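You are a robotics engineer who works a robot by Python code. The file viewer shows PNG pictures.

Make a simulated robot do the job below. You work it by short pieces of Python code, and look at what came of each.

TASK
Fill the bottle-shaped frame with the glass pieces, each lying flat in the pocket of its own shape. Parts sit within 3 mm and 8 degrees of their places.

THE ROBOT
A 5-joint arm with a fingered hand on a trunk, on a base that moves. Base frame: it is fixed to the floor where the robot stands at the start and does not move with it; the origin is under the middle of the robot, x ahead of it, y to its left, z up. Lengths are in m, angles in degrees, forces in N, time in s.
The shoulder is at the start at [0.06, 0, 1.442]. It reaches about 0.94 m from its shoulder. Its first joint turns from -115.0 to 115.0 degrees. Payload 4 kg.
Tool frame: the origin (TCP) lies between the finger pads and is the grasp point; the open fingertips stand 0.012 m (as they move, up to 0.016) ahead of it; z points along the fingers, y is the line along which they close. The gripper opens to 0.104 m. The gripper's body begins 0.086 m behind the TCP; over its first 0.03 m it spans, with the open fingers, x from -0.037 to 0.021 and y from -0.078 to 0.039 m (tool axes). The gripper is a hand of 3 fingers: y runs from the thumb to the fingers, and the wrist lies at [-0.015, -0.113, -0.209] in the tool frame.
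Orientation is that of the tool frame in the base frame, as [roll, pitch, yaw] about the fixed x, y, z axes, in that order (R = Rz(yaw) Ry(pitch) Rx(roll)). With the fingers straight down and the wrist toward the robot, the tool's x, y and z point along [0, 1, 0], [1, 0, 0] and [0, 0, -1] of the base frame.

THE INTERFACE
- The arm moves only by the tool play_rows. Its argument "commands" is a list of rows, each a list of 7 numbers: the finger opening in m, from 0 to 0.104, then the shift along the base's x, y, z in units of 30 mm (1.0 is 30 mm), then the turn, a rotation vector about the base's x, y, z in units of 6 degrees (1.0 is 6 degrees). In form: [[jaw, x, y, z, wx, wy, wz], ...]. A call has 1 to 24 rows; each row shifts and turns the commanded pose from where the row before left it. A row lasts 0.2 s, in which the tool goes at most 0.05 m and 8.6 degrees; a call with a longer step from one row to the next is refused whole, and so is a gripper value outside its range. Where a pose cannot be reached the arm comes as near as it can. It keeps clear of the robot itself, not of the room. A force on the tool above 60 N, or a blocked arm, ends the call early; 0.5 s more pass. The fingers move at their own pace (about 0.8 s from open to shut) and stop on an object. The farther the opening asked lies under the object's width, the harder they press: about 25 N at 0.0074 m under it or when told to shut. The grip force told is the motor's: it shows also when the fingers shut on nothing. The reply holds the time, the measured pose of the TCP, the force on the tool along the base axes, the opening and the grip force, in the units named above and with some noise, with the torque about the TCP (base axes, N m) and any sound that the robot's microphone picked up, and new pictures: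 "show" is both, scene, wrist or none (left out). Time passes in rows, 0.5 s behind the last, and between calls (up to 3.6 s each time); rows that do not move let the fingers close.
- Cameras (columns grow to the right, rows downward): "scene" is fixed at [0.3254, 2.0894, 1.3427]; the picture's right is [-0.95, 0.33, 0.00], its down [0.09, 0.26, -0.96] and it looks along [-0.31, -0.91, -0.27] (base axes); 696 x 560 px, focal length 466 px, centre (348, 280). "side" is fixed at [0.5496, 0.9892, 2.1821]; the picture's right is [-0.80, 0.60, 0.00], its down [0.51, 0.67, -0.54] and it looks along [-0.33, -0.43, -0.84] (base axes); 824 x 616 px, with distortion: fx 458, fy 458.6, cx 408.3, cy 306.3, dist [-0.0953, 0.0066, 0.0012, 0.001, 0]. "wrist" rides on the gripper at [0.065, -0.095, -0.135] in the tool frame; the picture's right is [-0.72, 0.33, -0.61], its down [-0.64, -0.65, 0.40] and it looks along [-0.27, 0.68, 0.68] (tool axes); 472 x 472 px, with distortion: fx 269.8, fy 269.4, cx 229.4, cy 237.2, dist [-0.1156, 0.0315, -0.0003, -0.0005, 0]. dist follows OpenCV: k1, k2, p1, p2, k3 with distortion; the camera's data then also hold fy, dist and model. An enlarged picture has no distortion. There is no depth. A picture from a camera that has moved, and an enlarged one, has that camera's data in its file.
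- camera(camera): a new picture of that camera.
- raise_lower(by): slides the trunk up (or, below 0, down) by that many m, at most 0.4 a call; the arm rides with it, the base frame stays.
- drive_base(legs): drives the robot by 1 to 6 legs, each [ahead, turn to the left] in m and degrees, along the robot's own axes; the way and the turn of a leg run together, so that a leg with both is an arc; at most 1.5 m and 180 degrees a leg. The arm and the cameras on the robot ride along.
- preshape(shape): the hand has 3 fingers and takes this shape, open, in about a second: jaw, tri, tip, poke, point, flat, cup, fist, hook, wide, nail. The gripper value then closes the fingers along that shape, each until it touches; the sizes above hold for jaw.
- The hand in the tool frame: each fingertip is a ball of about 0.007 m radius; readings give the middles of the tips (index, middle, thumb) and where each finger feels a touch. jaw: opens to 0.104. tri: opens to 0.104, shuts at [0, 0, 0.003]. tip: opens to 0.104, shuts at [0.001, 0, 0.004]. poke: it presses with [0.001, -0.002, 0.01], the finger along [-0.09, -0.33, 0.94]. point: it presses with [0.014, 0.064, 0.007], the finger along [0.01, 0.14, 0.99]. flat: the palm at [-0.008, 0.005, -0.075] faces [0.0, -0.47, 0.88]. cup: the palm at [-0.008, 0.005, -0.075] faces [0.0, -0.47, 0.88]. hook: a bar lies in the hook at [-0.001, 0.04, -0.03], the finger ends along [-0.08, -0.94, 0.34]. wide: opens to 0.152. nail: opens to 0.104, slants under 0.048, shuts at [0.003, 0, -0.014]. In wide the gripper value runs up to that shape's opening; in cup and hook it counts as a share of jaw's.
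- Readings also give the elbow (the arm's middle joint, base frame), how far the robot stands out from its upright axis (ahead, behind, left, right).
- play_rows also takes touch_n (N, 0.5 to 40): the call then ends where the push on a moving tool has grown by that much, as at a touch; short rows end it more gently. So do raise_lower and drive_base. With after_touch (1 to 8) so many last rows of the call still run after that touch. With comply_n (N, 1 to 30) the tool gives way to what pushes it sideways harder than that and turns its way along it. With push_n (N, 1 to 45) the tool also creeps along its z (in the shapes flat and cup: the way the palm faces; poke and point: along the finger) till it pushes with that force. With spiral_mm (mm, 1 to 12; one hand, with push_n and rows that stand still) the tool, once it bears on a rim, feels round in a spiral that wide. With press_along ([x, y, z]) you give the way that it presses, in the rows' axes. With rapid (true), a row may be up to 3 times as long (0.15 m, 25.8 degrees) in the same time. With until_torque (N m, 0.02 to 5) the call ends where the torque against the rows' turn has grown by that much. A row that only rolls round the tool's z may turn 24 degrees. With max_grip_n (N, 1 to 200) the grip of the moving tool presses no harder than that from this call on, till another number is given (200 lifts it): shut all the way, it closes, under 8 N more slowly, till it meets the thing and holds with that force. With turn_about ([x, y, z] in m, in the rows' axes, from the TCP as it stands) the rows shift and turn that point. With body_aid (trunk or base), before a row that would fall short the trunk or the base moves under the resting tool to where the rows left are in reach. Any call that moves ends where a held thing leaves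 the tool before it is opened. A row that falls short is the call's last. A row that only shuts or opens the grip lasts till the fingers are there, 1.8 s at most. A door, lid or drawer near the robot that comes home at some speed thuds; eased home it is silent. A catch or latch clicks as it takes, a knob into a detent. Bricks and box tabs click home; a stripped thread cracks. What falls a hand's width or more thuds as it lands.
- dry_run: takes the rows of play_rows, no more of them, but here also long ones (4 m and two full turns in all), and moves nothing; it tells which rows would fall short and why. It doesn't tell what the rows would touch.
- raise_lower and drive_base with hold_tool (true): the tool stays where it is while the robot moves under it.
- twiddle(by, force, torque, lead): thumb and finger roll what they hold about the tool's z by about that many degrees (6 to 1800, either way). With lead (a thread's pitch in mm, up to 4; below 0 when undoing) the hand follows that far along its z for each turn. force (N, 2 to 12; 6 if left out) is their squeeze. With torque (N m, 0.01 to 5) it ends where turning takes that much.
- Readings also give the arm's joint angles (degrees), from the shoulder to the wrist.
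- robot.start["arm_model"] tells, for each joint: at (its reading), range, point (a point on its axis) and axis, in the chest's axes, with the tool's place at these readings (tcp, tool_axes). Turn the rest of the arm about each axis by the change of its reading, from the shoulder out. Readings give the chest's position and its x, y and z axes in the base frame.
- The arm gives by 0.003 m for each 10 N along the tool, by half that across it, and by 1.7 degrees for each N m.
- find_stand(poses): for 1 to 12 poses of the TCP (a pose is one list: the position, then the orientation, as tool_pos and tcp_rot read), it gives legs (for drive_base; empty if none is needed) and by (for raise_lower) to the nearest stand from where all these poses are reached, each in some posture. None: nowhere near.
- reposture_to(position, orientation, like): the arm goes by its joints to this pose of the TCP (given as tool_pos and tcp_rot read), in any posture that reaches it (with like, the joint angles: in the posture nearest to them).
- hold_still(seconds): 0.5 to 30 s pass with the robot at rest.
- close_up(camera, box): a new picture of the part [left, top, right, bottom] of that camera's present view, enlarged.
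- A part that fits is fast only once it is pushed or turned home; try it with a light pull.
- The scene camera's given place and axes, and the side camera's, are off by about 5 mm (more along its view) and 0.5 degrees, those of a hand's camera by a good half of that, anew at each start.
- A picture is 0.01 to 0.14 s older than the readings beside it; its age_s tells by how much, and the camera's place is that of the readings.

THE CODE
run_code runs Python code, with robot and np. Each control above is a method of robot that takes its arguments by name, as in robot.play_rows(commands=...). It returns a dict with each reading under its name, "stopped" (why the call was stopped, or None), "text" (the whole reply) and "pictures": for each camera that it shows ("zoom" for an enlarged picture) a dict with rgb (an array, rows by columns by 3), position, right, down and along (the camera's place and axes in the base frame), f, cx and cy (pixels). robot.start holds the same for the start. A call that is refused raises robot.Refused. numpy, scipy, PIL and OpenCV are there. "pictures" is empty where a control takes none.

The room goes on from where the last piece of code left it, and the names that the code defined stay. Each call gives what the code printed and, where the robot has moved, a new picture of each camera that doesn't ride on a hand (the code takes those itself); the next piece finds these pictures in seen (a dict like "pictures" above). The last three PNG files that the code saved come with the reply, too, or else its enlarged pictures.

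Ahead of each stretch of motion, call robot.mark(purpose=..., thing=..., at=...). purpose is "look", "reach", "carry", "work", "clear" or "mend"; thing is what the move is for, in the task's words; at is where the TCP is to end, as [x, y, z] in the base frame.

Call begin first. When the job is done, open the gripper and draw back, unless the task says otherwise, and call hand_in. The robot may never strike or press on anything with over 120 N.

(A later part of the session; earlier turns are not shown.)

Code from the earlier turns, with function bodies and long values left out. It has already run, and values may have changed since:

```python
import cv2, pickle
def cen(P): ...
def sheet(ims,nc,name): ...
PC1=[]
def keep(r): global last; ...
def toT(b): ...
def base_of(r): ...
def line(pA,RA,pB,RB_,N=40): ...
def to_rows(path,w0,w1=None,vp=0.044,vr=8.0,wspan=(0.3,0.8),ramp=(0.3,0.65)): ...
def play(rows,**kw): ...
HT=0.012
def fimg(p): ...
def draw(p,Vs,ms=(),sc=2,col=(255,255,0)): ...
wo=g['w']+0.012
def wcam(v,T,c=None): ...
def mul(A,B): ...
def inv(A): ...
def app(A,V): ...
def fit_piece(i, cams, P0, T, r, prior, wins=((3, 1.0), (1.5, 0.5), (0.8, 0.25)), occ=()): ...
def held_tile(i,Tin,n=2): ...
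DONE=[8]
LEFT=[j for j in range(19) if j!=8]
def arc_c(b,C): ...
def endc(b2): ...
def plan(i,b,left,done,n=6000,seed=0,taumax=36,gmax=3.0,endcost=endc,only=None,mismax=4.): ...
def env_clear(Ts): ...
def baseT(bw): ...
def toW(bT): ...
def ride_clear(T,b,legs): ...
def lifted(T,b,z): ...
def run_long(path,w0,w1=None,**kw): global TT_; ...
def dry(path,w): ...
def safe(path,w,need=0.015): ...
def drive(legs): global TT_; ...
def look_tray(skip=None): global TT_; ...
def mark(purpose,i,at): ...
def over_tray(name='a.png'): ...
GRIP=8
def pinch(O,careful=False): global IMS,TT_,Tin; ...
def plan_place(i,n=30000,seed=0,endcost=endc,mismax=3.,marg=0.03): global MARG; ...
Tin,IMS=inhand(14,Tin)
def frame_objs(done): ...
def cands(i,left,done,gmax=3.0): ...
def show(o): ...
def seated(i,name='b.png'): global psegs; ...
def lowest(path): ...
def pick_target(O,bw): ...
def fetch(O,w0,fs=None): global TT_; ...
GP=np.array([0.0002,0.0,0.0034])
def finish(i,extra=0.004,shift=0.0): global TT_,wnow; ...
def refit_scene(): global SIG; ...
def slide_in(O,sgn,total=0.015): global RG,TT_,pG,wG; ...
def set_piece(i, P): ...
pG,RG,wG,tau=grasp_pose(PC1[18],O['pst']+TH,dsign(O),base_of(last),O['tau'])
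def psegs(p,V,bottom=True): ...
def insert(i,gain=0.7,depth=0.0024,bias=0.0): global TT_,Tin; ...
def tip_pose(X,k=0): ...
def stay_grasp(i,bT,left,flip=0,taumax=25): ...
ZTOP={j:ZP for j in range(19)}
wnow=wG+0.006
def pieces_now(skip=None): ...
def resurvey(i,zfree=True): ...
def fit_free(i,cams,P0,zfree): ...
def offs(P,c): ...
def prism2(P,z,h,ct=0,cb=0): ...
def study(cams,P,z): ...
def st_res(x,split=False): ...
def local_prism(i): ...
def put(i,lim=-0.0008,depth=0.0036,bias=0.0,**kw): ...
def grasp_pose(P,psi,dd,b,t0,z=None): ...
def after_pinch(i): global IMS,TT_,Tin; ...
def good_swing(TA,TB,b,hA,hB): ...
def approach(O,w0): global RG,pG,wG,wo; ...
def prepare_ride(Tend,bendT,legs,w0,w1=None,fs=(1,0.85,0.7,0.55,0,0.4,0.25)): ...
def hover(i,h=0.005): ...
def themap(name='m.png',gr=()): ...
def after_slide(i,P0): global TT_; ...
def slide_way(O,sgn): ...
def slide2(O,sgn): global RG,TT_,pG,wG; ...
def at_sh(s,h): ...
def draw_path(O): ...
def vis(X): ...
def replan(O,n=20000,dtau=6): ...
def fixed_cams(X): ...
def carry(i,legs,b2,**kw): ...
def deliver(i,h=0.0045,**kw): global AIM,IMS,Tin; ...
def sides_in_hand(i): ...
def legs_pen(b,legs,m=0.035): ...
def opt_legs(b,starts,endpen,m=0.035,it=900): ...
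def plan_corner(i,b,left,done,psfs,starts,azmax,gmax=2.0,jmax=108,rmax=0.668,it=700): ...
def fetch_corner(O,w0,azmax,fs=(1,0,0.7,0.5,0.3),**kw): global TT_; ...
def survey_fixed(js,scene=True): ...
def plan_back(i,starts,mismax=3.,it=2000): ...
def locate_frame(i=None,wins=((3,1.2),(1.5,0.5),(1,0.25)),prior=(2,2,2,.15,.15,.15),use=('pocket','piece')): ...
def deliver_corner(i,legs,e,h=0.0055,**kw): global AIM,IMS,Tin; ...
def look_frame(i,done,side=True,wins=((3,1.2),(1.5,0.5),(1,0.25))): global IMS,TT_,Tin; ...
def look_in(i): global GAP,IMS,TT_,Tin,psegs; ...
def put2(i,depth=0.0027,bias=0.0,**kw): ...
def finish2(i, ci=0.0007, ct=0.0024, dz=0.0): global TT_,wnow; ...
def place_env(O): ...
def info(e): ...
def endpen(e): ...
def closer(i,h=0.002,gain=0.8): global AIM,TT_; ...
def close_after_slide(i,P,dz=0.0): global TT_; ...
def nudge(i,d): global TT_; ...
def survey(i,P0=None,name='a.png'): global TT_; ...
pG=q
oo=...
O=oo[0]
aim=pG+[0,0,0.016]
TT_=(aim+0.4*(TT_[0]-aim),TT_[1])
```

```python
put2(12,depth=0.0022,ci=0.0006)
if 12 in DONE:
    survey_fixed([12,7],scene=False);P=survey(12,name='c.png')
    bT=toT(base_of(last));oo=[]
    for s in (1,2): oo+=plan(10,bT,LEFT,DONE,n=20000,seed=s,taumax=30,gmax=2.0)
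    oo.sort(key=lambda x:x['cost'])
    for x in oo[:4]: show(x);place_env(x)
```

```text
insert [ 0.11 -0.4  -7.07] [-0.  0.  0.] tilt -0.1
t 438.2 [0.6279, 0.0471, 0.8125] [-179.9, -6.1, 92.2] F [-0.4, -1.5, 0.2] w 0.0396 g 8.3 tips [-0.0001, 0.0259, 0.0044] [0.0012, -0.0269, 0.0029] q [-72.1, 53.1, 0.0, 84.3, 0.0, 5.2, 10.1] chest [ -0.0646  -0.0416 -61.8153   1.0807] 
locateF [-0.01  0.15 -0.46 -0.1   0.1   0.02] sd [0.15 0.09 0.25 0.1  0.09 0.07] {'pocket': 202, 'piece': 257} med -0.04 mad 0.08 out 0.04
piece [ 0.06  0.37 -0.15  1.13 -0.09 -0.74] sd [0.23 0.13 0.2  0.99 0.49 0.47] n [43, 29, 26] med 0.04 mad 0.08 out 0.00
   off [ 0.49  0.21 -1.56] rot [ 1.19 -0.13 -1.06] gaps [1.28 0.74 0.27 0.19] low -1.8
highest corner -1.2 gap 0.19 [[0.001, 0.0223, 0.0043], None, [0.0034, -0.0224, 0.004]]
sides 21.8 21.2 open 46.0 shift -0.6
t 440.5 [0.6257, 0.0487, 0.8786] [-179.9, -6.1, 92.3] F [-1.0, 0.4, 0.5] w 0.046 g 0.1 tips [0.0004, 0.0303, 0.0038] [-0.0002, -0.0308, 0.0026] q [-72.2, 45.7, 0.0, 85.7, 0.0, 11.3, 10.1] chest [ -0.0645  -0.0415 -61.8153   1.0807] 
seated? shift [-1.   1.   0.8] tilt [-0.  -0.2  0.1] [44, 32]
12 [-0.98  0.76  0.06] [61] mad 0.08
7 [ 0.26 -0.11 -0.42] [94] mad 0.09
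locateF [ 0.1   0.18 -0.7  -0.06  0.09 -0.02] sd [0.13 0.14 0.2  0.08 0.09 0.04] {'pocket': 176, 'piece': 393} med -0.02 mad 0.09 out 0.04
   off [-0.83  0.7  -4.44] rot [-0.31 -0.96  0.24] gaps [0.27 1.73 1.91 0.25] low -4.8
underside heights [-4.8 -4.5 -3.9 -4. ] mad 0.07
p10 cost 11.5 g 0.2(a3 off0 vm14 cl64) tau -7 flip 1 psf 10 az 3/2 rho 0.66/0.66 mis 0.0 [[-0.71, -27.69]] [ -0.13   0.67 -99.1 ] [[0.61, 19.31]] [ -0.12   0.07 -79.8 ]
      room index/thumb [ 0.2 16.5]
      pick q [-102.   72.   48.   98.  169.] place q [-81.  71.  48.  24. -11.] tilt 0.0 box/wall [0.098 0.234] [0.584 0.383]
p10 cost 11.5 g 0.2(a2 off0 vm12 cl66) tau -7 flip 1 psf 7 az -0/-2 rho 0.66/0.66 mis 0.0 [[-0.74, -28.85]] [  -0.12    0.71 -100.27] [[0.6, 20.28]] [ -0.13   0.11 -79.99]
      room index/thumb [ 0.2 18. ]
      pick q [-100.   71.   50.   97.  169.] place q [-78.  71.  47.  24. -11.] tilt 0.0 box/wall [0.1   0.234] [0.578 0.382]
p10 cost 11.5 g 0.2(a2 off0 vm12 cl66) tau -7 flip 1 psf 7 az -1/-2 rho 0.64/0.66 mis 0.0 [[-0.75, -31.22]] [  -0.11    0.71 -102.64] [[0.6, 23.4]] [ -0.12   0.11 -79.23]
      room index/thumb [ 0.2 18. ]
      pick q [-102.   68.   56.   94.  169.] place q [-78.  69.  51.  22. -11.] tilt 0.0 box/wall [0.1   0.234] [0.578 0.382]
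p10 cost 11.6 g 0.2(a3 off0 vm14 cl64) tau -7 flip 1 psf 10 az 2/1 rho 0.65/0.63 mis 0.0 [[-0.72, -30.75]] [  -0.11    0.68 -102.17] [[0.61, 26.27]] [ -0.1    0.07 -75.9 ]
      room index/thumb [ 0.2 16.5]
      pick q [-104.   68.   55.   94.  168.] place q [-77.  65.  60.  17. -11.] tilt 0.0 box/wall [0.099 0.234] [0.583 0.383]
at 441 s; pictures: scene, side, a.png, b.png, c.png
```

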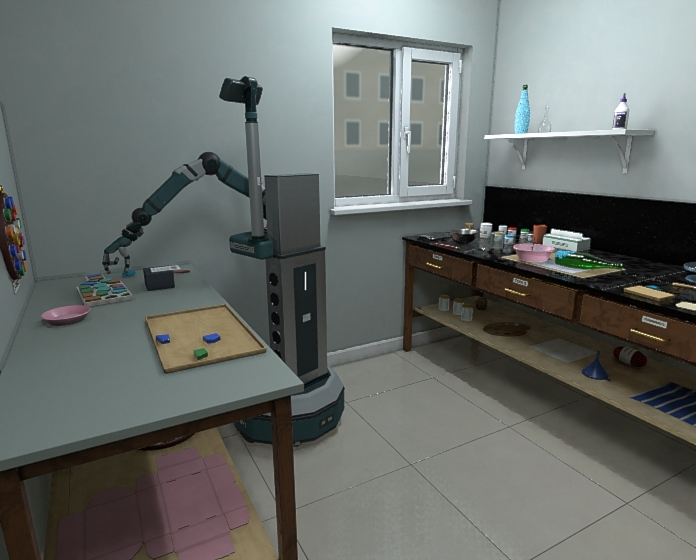

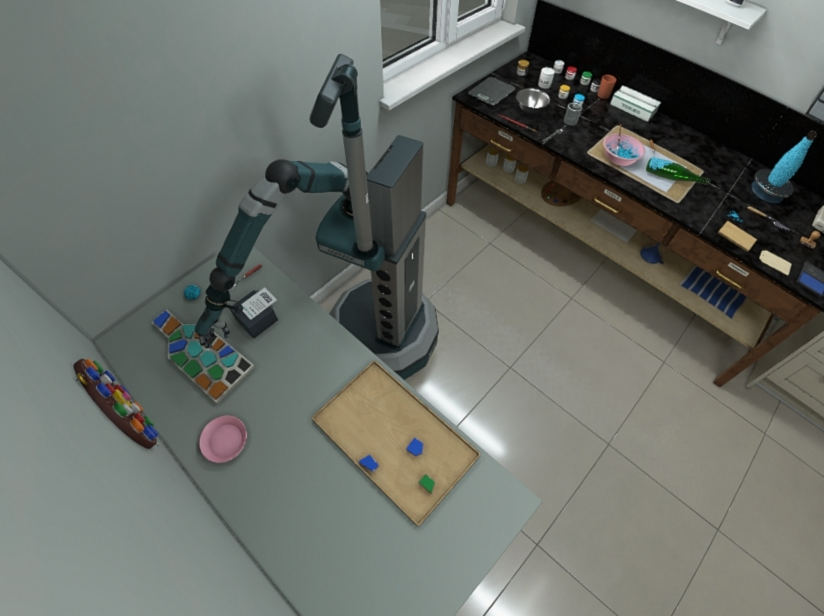

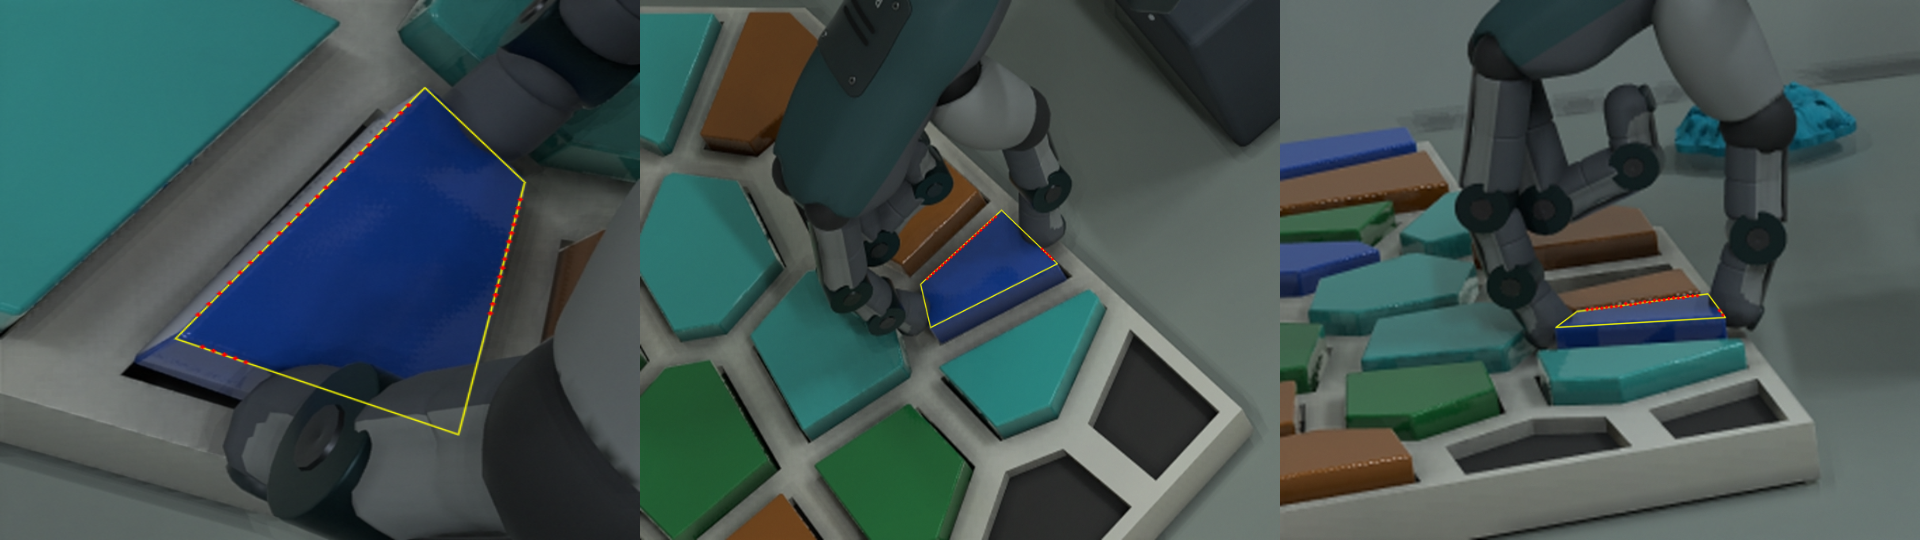

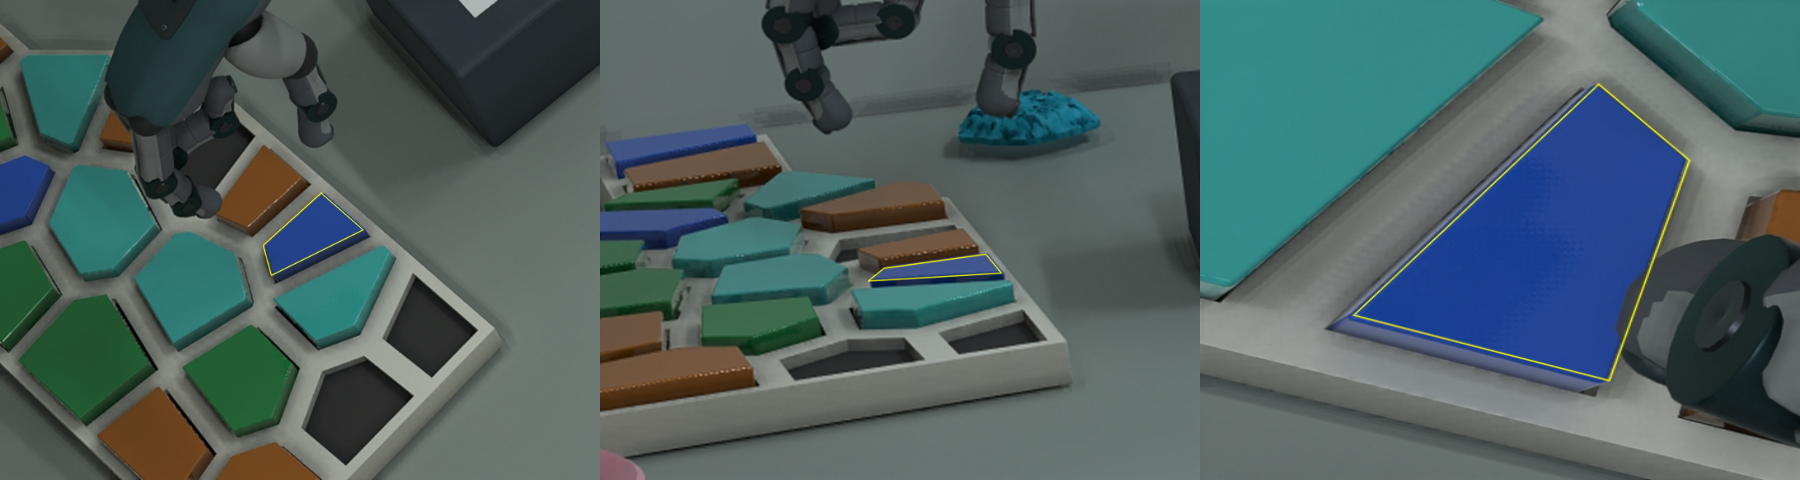

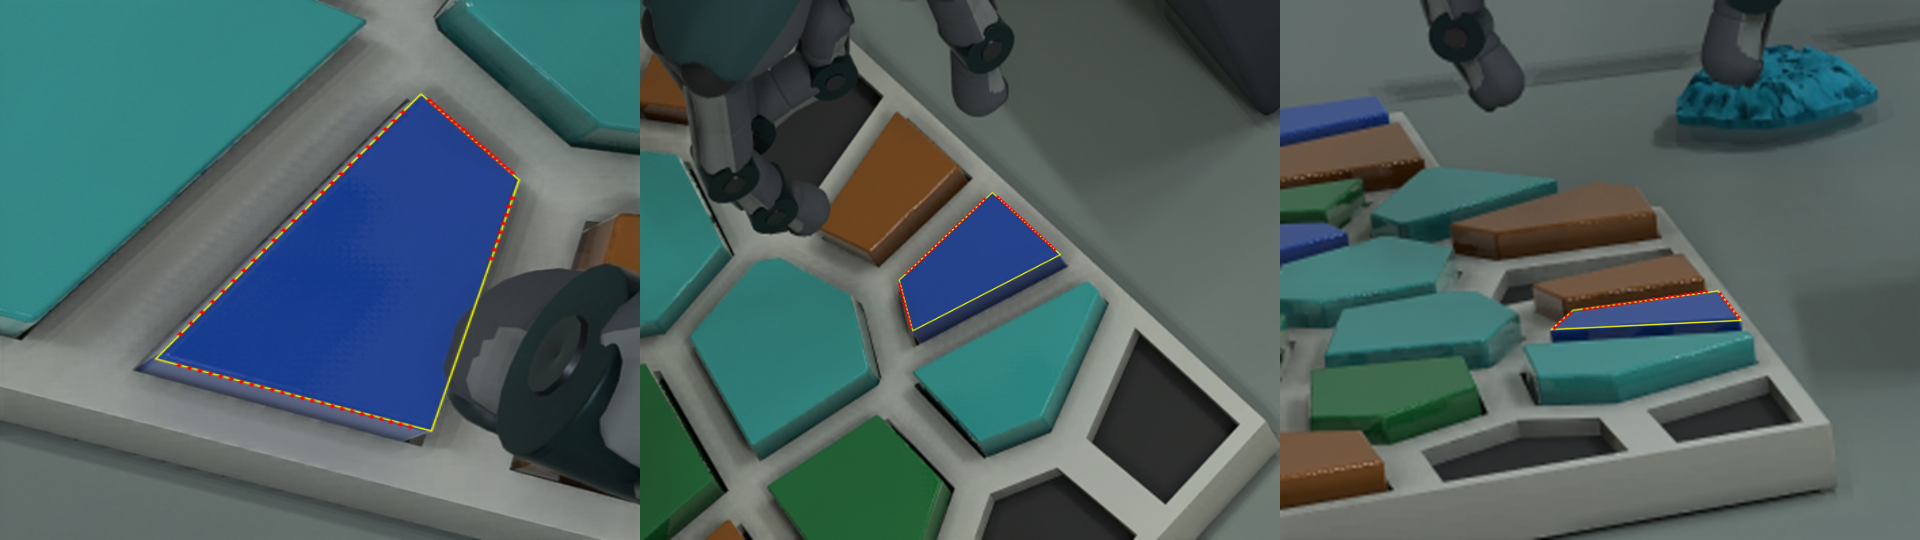

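```python
O=oo[2];fetch(O,wnow)
```

```text
ride f 0.5 z 0.878 box 0.05 wall 0.33
   q min [-84.  45.  77.  11.  10.] max [-72.  47.  86.  56.  89.] box 0.036 wall 0.273 every row is in reach
t 443.4 [0.5084, 0.1678, 0.879] [-143.1, 0.2, 22.6] F [0.4, 1.2, 0.1] w 0.0461 g 0.1 tips [0.0004, 0.0303, 0.0038] [-0.0002, -0.0308, 0.0026] q [-84.2, 47.3, 0.0, 76.9, 0.0, 55.9, 89.6] chest [ -0.0646  -0.0415 -61.8153   1.0807] 
   read-aim [ 0.55 -0.82  1.  ] [-0.11  0.01 -0.39]
t 447.9 [0.3705, 0.568, 0.8792] [-143.0, 0.3, -8.4] F [-0.5, 1.5, 0.2] w 0.0461 g 0.1 tips [0.0004, 0.0303, 0.0038] [-0.0002, -0.0308, 0.0026] q [-84.1, 47.4, 0.0, 77.0, 0.0, 55.9, 89.5] chest [ -0.2275   0.6877 -93.0266   1.081 ] 
   landed [  -0.11     0.716 -102.627] error [-1. 11.] 0.0 clear 0.139
grasp tau -7.8 w 43.2 open 55.2 [-101.   68.   55.   95.  167.]
   q min [-101.   47.   56.   56.   89.] max [-84.  66.  77.  97. 167.] box 0.456 wall 0.382 every row is in reach
t 450.8 [0.2969, 0.6913, 0.8165] [179.9, 7.8, -72.1] F [1.2, 0.0, 0.0] w 0.0532 g 0.0 tips [-0.0006, 0.034, 0.0035] [-0.0002, -0.0349, 0.0027] q [-100.7, 66.2, 0.0, 56.1, 0.0, 95.3, 167.1] chest [ -0.2276   0.6878 -93.0438   1.081 ] 
   read-aim [-0.79 -1.47  0.67] [-0.06  0.08 -0.09]
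locate [ 0.09  0.51 -0.99  0.02  0.01  0.06] sd [0.26 0.21 0.34 0.1  0.12 0.09] n 119 med 0.07 mad 0.10 out 0.00
   true-aim [-1.55 -0.42 -0.75]
at 451 s; pictures: scene, side, a.png
```

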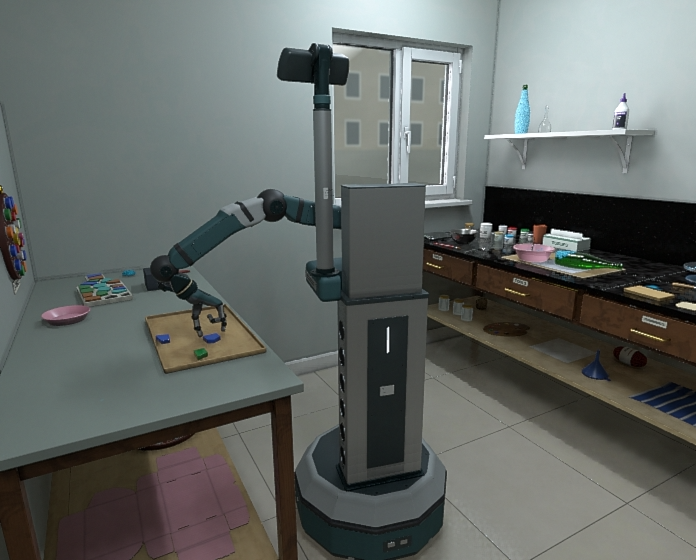

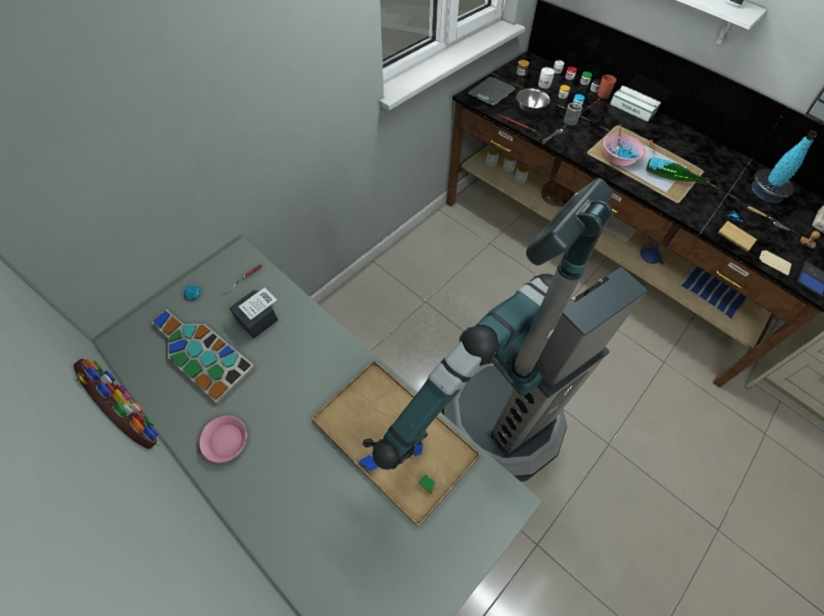

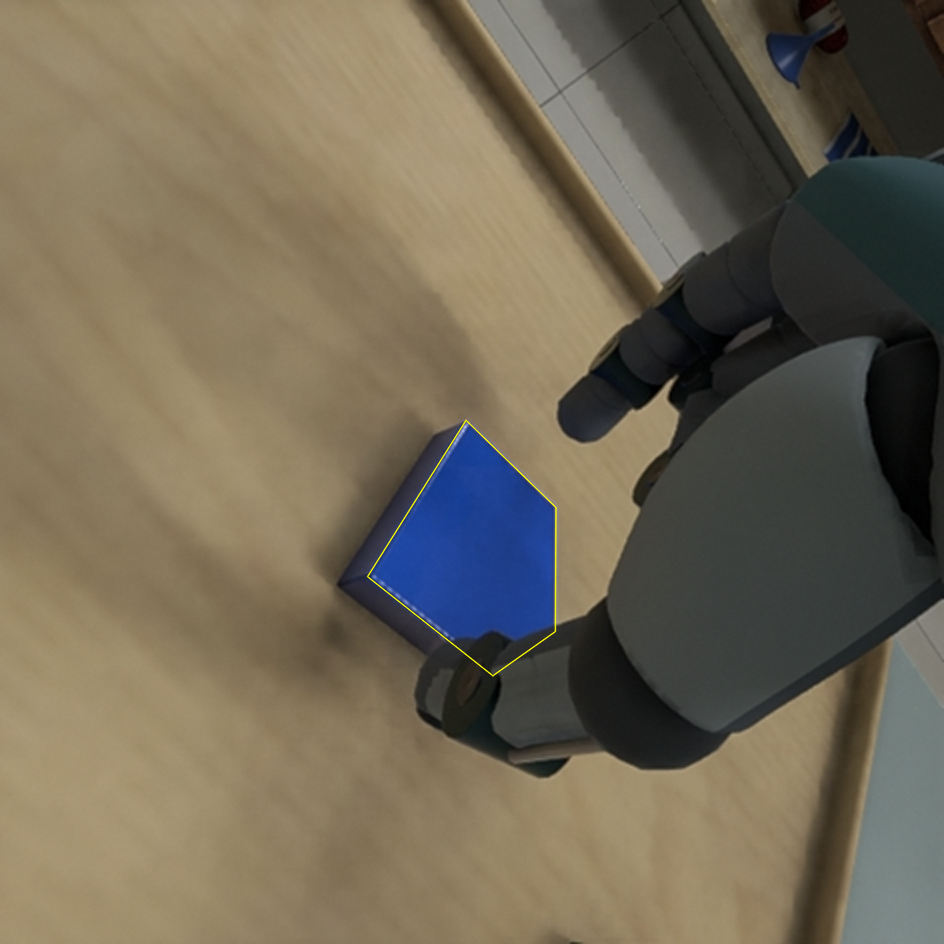

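```python
def pinch(O,careful=True):
    global TT_,Tin,IMS
    i=O['i'];aim=pG+[0,0,0.016];TT_=(aim+0.45*(TT_[0]-aim),TT_[1]);rows=to_rows(line(*TT_,pG,RG),wo,vp=0.008,ramp=(0.6,1))
    lat=(pG-TT_[0])[:2]/0.03
    for k,row in enumerate(rows): row[1:3]=[float(x) for x in lat] if k==0 else [0.,0.]
    play(rows+[[wo,0,0,0,0,0,0]]);TT_=(pG,RG);TT_,_=look_tray();dp=(pG-TT_[0]);rows=[]
    if abs(dp[2])>0.0007 or np.abs(dp).max()>0.0012: rows=[[wo,*map(float,0.7*dp/0.03),0,0,0]];TT_=(TT_[0]+0.7*dp,TT_[1])
    r=play(rows+[[0.0,0,0,0,0,0,0]],max_grip_n=GRIP);print('   touch',r.get('touch'))
    return after_pinch(i)
def after_pinch(i):
    global TT_,Tin,IMS
    P0=(np.r_[cen(PC1[i]),ZTOP[i]],np.eye(3))
    try:
        T,MS=look_tray(skip=i)
        if sum(len(m) for _,_,m in MS)>60: TT_=T
    except Exception as ex: print('no landmarks',ex)
    ex=fixed_cams(P0[0]);z=held_tile(i,mul(inv(TT_),P0));fimg(z);cams=[wcam(z,TT_)]+ex
    P,MS=fit_piece(i,cams,P0,TT_,last,np.array([2,1.5,.25,.5,.4,4]))
    Tin=mul(inv(TT_),P);V=app(P,local_prism(i));n=len(V)//2
    IMS=[cv2.resize(draw(pp,[V[:n]],[m],sc=1),(600,500)) for pp,m in zip(cams,MS)];sheet(IMS,3,'c.png')
    G=TT_[0]+TT_[1]@GP;print('   pinch height over underside %.1f'%((G[2]-(P[0][2]-HT))*1e3))
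pinch(O);print(last['width'],wG)
```

```text
t 451.6 [0.2974, 0.6928, 0.8027] [-180.0, 8.0, -72.1] F [0.3, 0.3, -1.1] w 0.0532 g 0.1 tips [-0.0006, 0.034, 0.0035] [-0.0002, -0.0349, 0.0027] q [-100.7, 68.0, 0.0, 55.1, 0.0, 94.6, 167.1] chest [ -0.2274   0.6877 -93.0438   1.081 ] 
locate [-0.23 -0.4  -1.57 -0.01  0.01  0.05] sd [0.33 0.29 0.37 0.1  0.12 0.1 ] n 112 med 0.07 mad 0.11 out 0.10
   true-aim [-0.94 -0.13  1.01]
t 453.3 [0.2976, 0.693, 0.7999] [180.0, 7.9, -72.0] F [0.2, 0.5, 0.3] w 0.0374 g 7.9 tips [-0.0001, 0.0262, 0.0038] [0.0006, -0.0283, 0.0027] q [-100.8, 68.2, 0.0, 54.9, 0.0, 94.5, 167.1] chest [ -0.2275   0.6877 -93.0438   1.081 ] 
   touch [[0.0005, 0.0223, 0.0048], None, [-0.0003, -0.0218, 0.003]]
locate [-0.07 -0.64 -0.12  0.    0.   -0.  ] sd [0.49 0.64 0.64 0.12 0.12 0.12] n 47 med 0.03 mad 0.04 out 0.00
   true-aim [ 0.15 -0.23 -0.27]
piece [ 0.41 -0.36 -0.07  0.13 -0.29 -1.35] sd [0.17 0.13 0.1  0.28 0.31 0.62] n [62, 40, 70] med -0.02 mad 0.12 out 0.05
   pinch height over underside 11.1
0.0374 0.04319116912257024
at 453 s; pictures: scene, side, c.png
```

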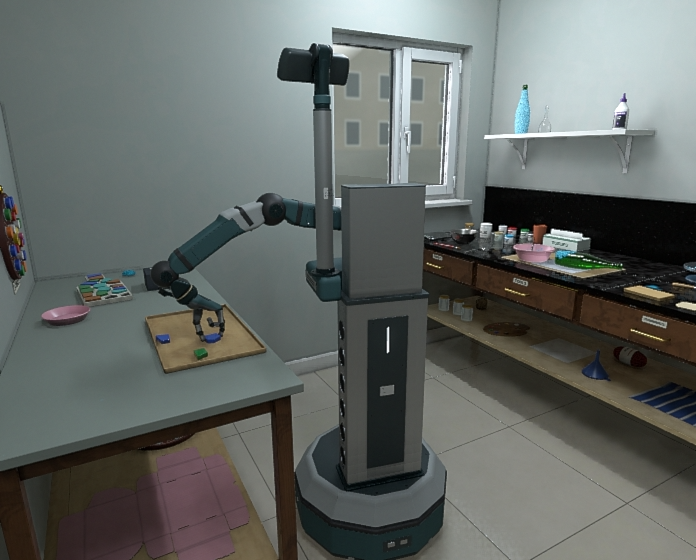

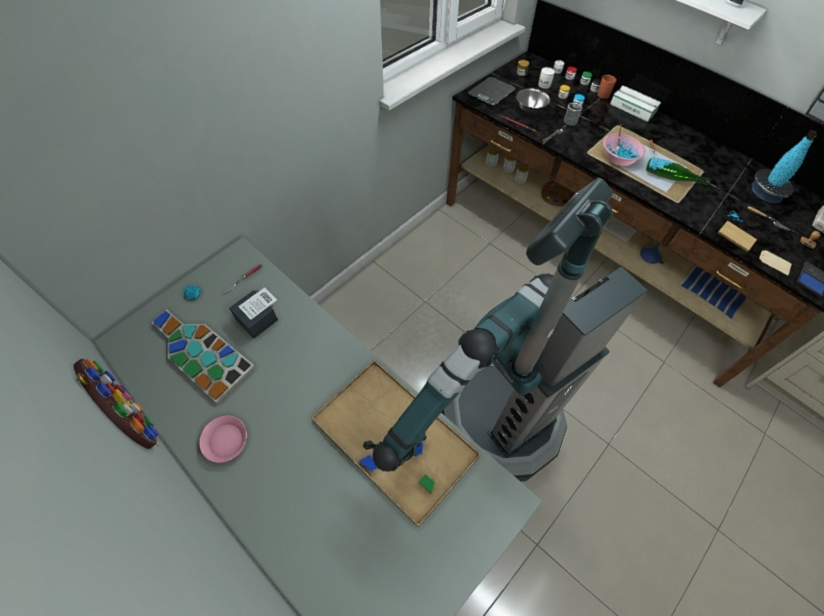

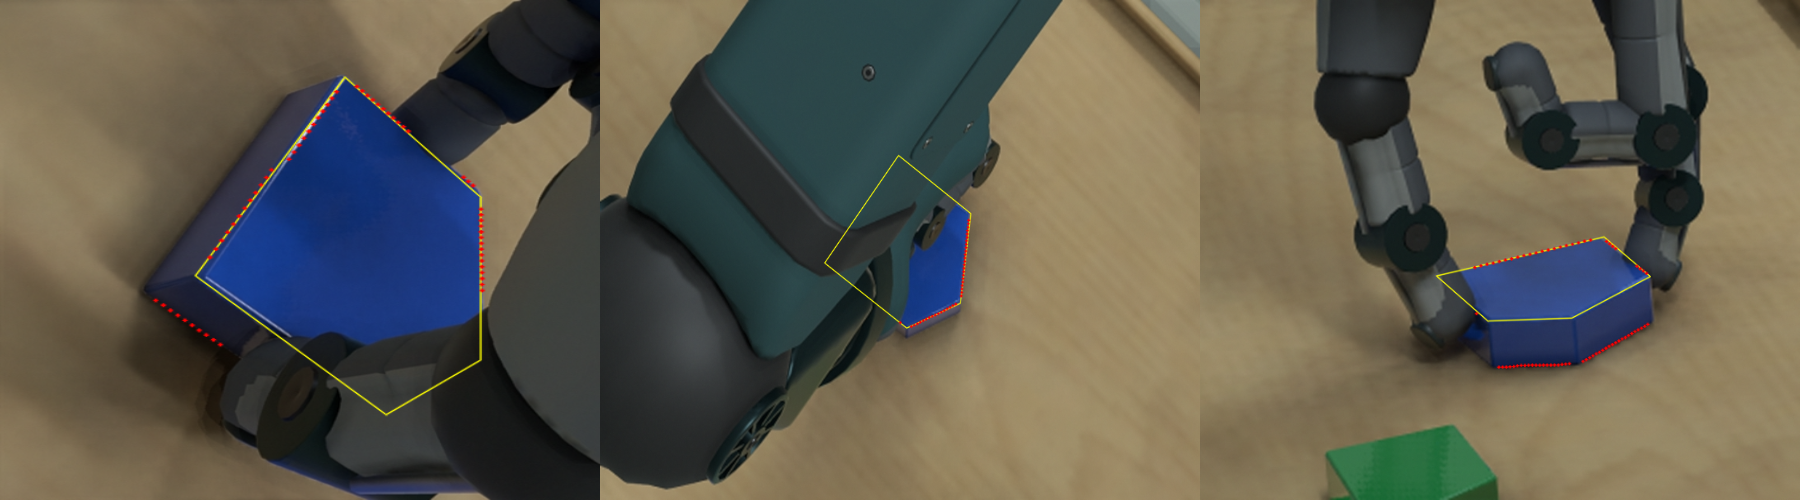

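```python
g_,low=deliver(10,h=0.0052)
```

```text
place plan cost 3.6 az -2.1 rho 0.67 mis 0.1 [[0.602, 22.131]] [ -0.126   0.118 -80.513] clear 0.155
ride f 1 z 0.878 box 0.10 wall 0.23
   q min [-101.   57.   47.   30.  -13.] max [-78.  68.  59.  96. 167.] box 0.341 wall 0.308 every row is in reach
t 458.6 [0.5252, 0.4376, 0.8795] [-179.6, 8.1, 86.2] F [0.5, 0.2, 0.2] w 0.0375 g 7.3 tips [-0.0001, 0.0262, 0.0038] [-0.0005, -0.028, 0.0023] q [-78.5, 65.7, 0.0, 46.2, 0.0, 30.9, -13.5] chest [ -0.2273   0.6877 -93.0438   1.081 ] 
t 461.8 [0.6463, 0.1405, 0.8803] [-179.5, 7.9, 107.7] F [-1.0, 0.1, -0.5] w 0.0373 g 7.5 tips [-0.0001, 0.0262, 0.0038] [0.0007, -0.0277, 0.0032] q [-78.5, 65.7, 0.0, 46.2, 0.0, 30.9, -13.3] chest [ -0.145    0.0954 -71.4273   1.0812] 
   landed [ -0.127   0.118 -81.027] error [-1.  0.] -0.5 clear 0.156
locateF [-0.4  -0.52 -1.37 -0.12 -0.02  0.02] sd [0.15 0.12 0.24 0.07 0.1  0.04] {'pocket': 221, 'piece': 217} med -0.02 mad 0.07 out 0.07
   true-aim [-0.21 -0.07 -1.16] [-0.14  0.01  0.02]
piece [-0.06  0.09 -0.19 -1.49  0.09  0.87] sd [0.17 0.14 0.12 0.31 0.38 0.53] n [62, 52, 61] med -0.05 mad 0.10 out 0.03
   off [-0.95 -7.05 64.56] rot [-1.52 -0.09  0.39] gaps [-2.33 -6.17 -3.44  3.93  7.36] low 64.0
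tilt -0.9 [-79.  71.  45.  26. -12.]
   q min [-79.  65.  45.  26. -13.] max [-78.  71.  47.  30. -12.] box 0.098 wall 0.234 every row is in reach
t 464.1 [0.6461, 0.1477, 0.822] [-179.8, 7.5, 107.3] F [-0.5, -0.1, -0.2] w 0.0373 g 8.3 tips [-0.0001, 0.0262, 0.0038] [0.0007, -0.0277, 0.0032] q [-78.9, 71.4, 0.0, 44.9, 0.0, 26.3, -12.4] chest [ -0.1463   0.0969 -71.4219   1.0809] 
   read-aim [-0.89  0.88  3.29] [-0.04  0.01  0.01]
locateF [ 0.23 -0.73 -1.11 -0.03 -0.05  0.03] sd [0.13 0.12 0.24 0.08 0.1  0.06] {'pocket': 157, 'piece': 151} med -0.01 mad 0.06 out 0.02
   true-aim [-0.82  0.2   1.21] [-0.07 -0.03  0.  ]
piece [-0.09  0.23  0.25  0.25  0.13  0.19] sd [0.14 0.13 0.11 0.28 0.35 0.47] n [63, 49, 61] med -0.01 mad 0.04 out 0.00
   off [-0.98  0.38  6.7 ] rot [-0.74 -0.1   0.19] gaps [0.08 1.05 1.89 1.75 0.26] low 6.5
at 464 s; pictures: scene, side, a.png
```

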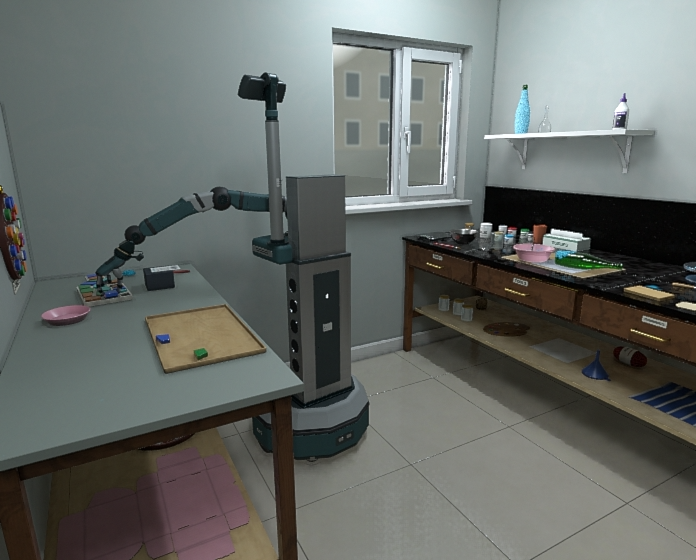

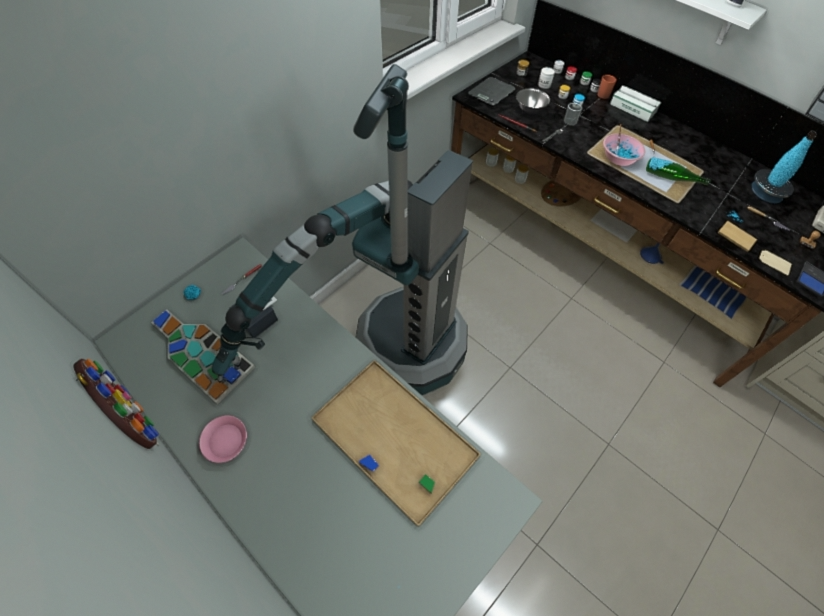

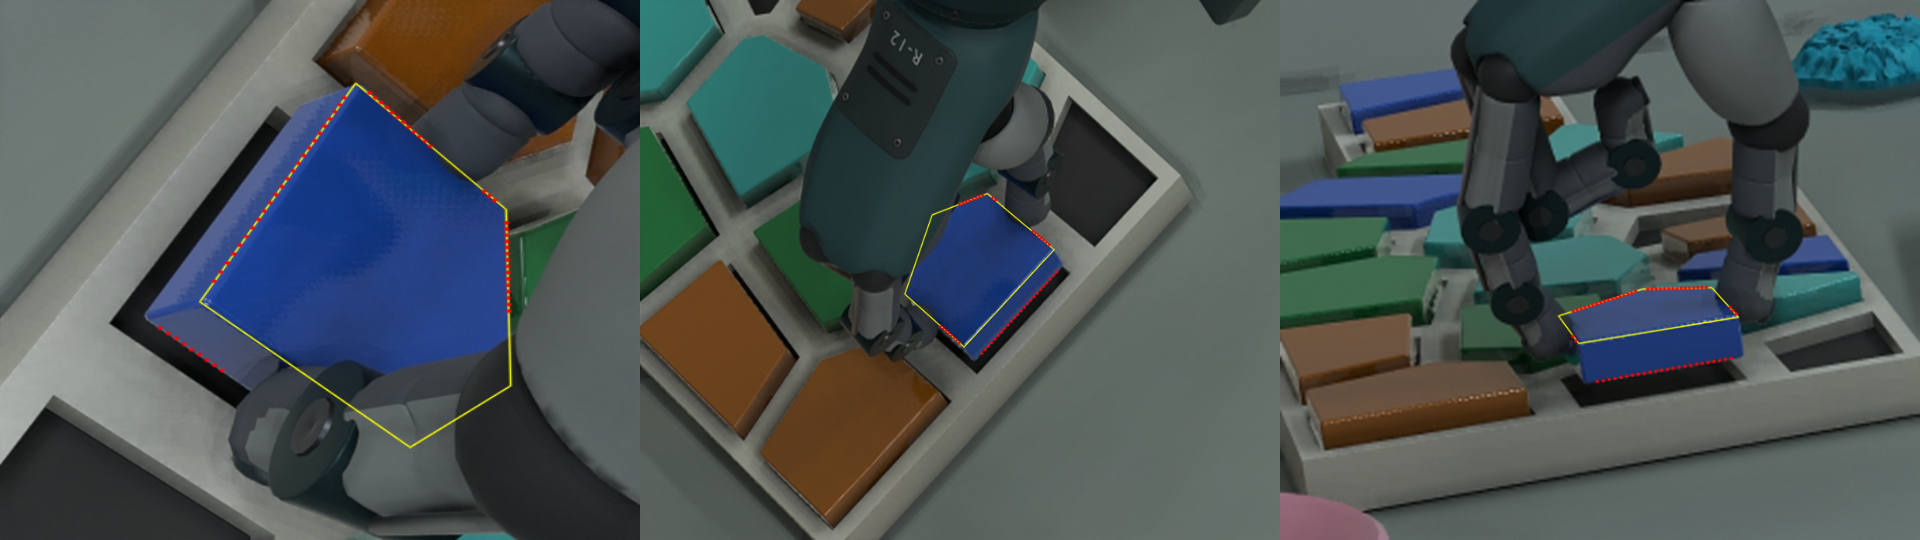

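```python
g_,low=closer(10,0.0024,gain=0.5)
put2(10,depth=0.0024,ci=0.0006)
if 10 in DONE:
    survey_fixed([10,5],scene=False);P=survey(10,name='c.png')
    bT=toT(base_of(last));oo=[]
    for s in (1,2): oo+=plan(9,bT,LEFT,DONE,n=20000,seed=s,taumax=30,gmax=2.0)
    oo.sort(key=lambda x:x['cost'])
    for x in oo[:4]: show(x);place_env(x)
```

```text
closer [ 0.49 -0.22 -4.26] [ 0. -0. -0.]
t 464.7 [0.6476, 0.1469, 0.8147] [-179.7, 7.5, 107.3] F [0.2, 0.1, -0.1] w 0.0373 g 8.3 tips [-0.0001, 0.0262, 0.0038] [0.0007, -0.0277, 0.0032] q [-78.8, 72.0, 0.0, 44.5, 0.0, 26.1, -12.4] chest [ -0.1464   0.0968 -71.4219   1.0809] 
locateF [-0.53 -0.67 -0.5  -0.03 -0.03  0.04] sd [0.13 0.13 0.25 0.09 0.11 0.07] {'pocket': 132, 'piece': 143} med -0.00 mad 0.07 out 0.02
   true-aim [-0.32 -0.74 -1.27] [-0.12  0.15  0.19]
piece [-0.06  0.15  0.32 -0.03  0.18  0.01] sd [0.14 0.13 0.12 0.3  0.36 0.48] n [63, 49, 61] med 0.01 mad 0.07 out 0.01
   off [-0.96 -0.46  1.49] rot [-0.83  0.12  0.2 ] gaps [-0.18  0.23  1.27  1.98  1.07] low 1.2
insert [ 0.83  0.17 -4.27] [ 0. -0. -0.] tilt -0.7
t 466.9 [0.6479, 0.1477, 0.8119] [-179.8, 7.5, 107.3] F [-0.5, 0.3, 1.4] w 0.0373 g 8.5 tips [-0.0001, 0.0262, 0.0038] [0.0007, -0.0277, 0.0032] q [-78.8, 73.0, 0.0, 43.2, 0.0, 26.3, -12.4] chest [ -0.1465   0.0969 -71.4273   1.0809] STOP stopped in row 4: the force on the tool changed by as much as was asked; the commanded pose now lies on the row's line, as far along as the tool got
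locateF [ 0.23 -0.67 -1.11 -0.   -0.03  0.03] sd [0.14 0.16 0.26 0.09 0.11 0.07] {'pocket': 120, 'piece': 143} med -0.01 mad 0.07 out 0.02
piece [-0.19  0.02 -0.13  0.31 -0.15  0.02] sd [0.14 0.15 0.16 0.42 0.39 0.48] n [55, 25, 37] med 0.01 mad 0.04 out 0.00
   off [ 0.67  0.58 -2.6 ] rot [-0.43 -0.01  0.24] gaps [1.68 1.65 0.86 0.12 0.49] low -2.7
highest corner -2.3 gap 0.12 [[-0.0001, 0.0216, 0.0054], None, [0.0001, -0.0233, 0.0043]]
sides 21.3 21.8 open 46.2 shift -1.2
t 468.8 [0.6472, 0.1479, 0.8791] [-179.8, 7.5, 107.3] F [0.1, 0.9, -0.1] w 0.0474 g 0.0 tips [0.0009, 0.0302, 0.0042] [0.0001, -0.0306, 0.0028] q [-78.8, 66.3, 0.0, 45.0, 0.0, 31.3, -12.4] chest [ -0.1464   0.0969 -71.4219   1.0809] 
seated? shift [-0.7  0.4  0.8] tilt [0.1 0.2 0.1] [58, 40]
10 [-0.81  0.18  0.19] [90] mad 0.04
5 [ 0.95 -0.16  0.17] [92] mad 0.05
locateF [ 0.08 -0.57 -0.49 -0.11 -0.    0.01] sd [0.15 0.12 0.24 0.07 0.09 0.05] {'pocket': 135, 'piece': 284} med -0.03 mad 0.06 out 0.03
   off [-0.77  0.02 -4.56] rot [-0.51 -0.2   0.24] gaps [0.14 0.74 1.48 1.66 0.64] low -4.7
underside heights [-4.7 -4.3 -4.2 -4.3 -4.6] mad 0.04
p9 cost 12.1 g 0.2(a3 off0 vm13 cl46) tau -7 flip 1 psf 7 az -6/-2 rho 0.65/0.63 mis 0.0 [[-0.75, -30.2]] [  -0.05    0.86 -111.22] [[0.76, 28.84]] [ -0.14   0.11 -82.38]
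      room index/thumb [ 0.1 32.8]
      pick q [-105.   69.   53.   95.  169.] place q [-80.  64.  63.  16. -11.] tilt 0.0 box/wall [0.062 0.285] [0.666 0.329]
p9 cost 12.3 g 0.2(a3 off1 vm12 cl45) tau -7 flip 1 psf 7 az -7/-3 rho 0.66/0.65 mis 0.0 [[-0.75, -29.07]] [  -0.06    0.86 -110.09] [[0.76, 24.87]] [ -0.16   0.11 -85.22]
      room index/thumb [ 0.1 31.9]
      pick q [-103.   71.   50.   97.  169.] place q [-83.  68.  54.  21. -11.] tilt 0.0 box/wall [0.061 0.285] [0.666 0.329]
p9 cost 12.3 g 0.2(a3 off0 vm13 cl46) tau -8 flip 1 psf 7 az -8/-4 rho 0.65/0.64 mis 0.0 [[-0.76, -30.08]] [  -0.05    0.87 -111.1 ] [[0.75, 26.77]] [ -0.15   0.14 -84.33]
      room index/thumb [ 0.1 32.8]
      pick q [-103.   70.   52.   96.  167.] place q [-80.  66.  58.  19. -13.] tilt 0.0 box/wall [0.062 0.285] [0.663 0.329]
p9 cost 12.3 g 0.2(a3 off1 vm12 cl45) tau -7 flip 1 psf 7 az -7/-3 rho 0.66/0.65 mis 0.0 [[-0.75, -29.49]] [  -0.05    0.86 -110.51] [[0.76, 24.78]] [ -0.16   0.12 -85.73]
      room index/thumb [ 0.1 31.9]
      pick q [-103.   70.   51.   96.  168.] place q [-83.  69.  52.  22. -12.] tilt 0.0 box/wall [0.061 0.285] [0.666 0.329]
at 469 s; pictures: scene, side, a.png, b.png, c.png
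```

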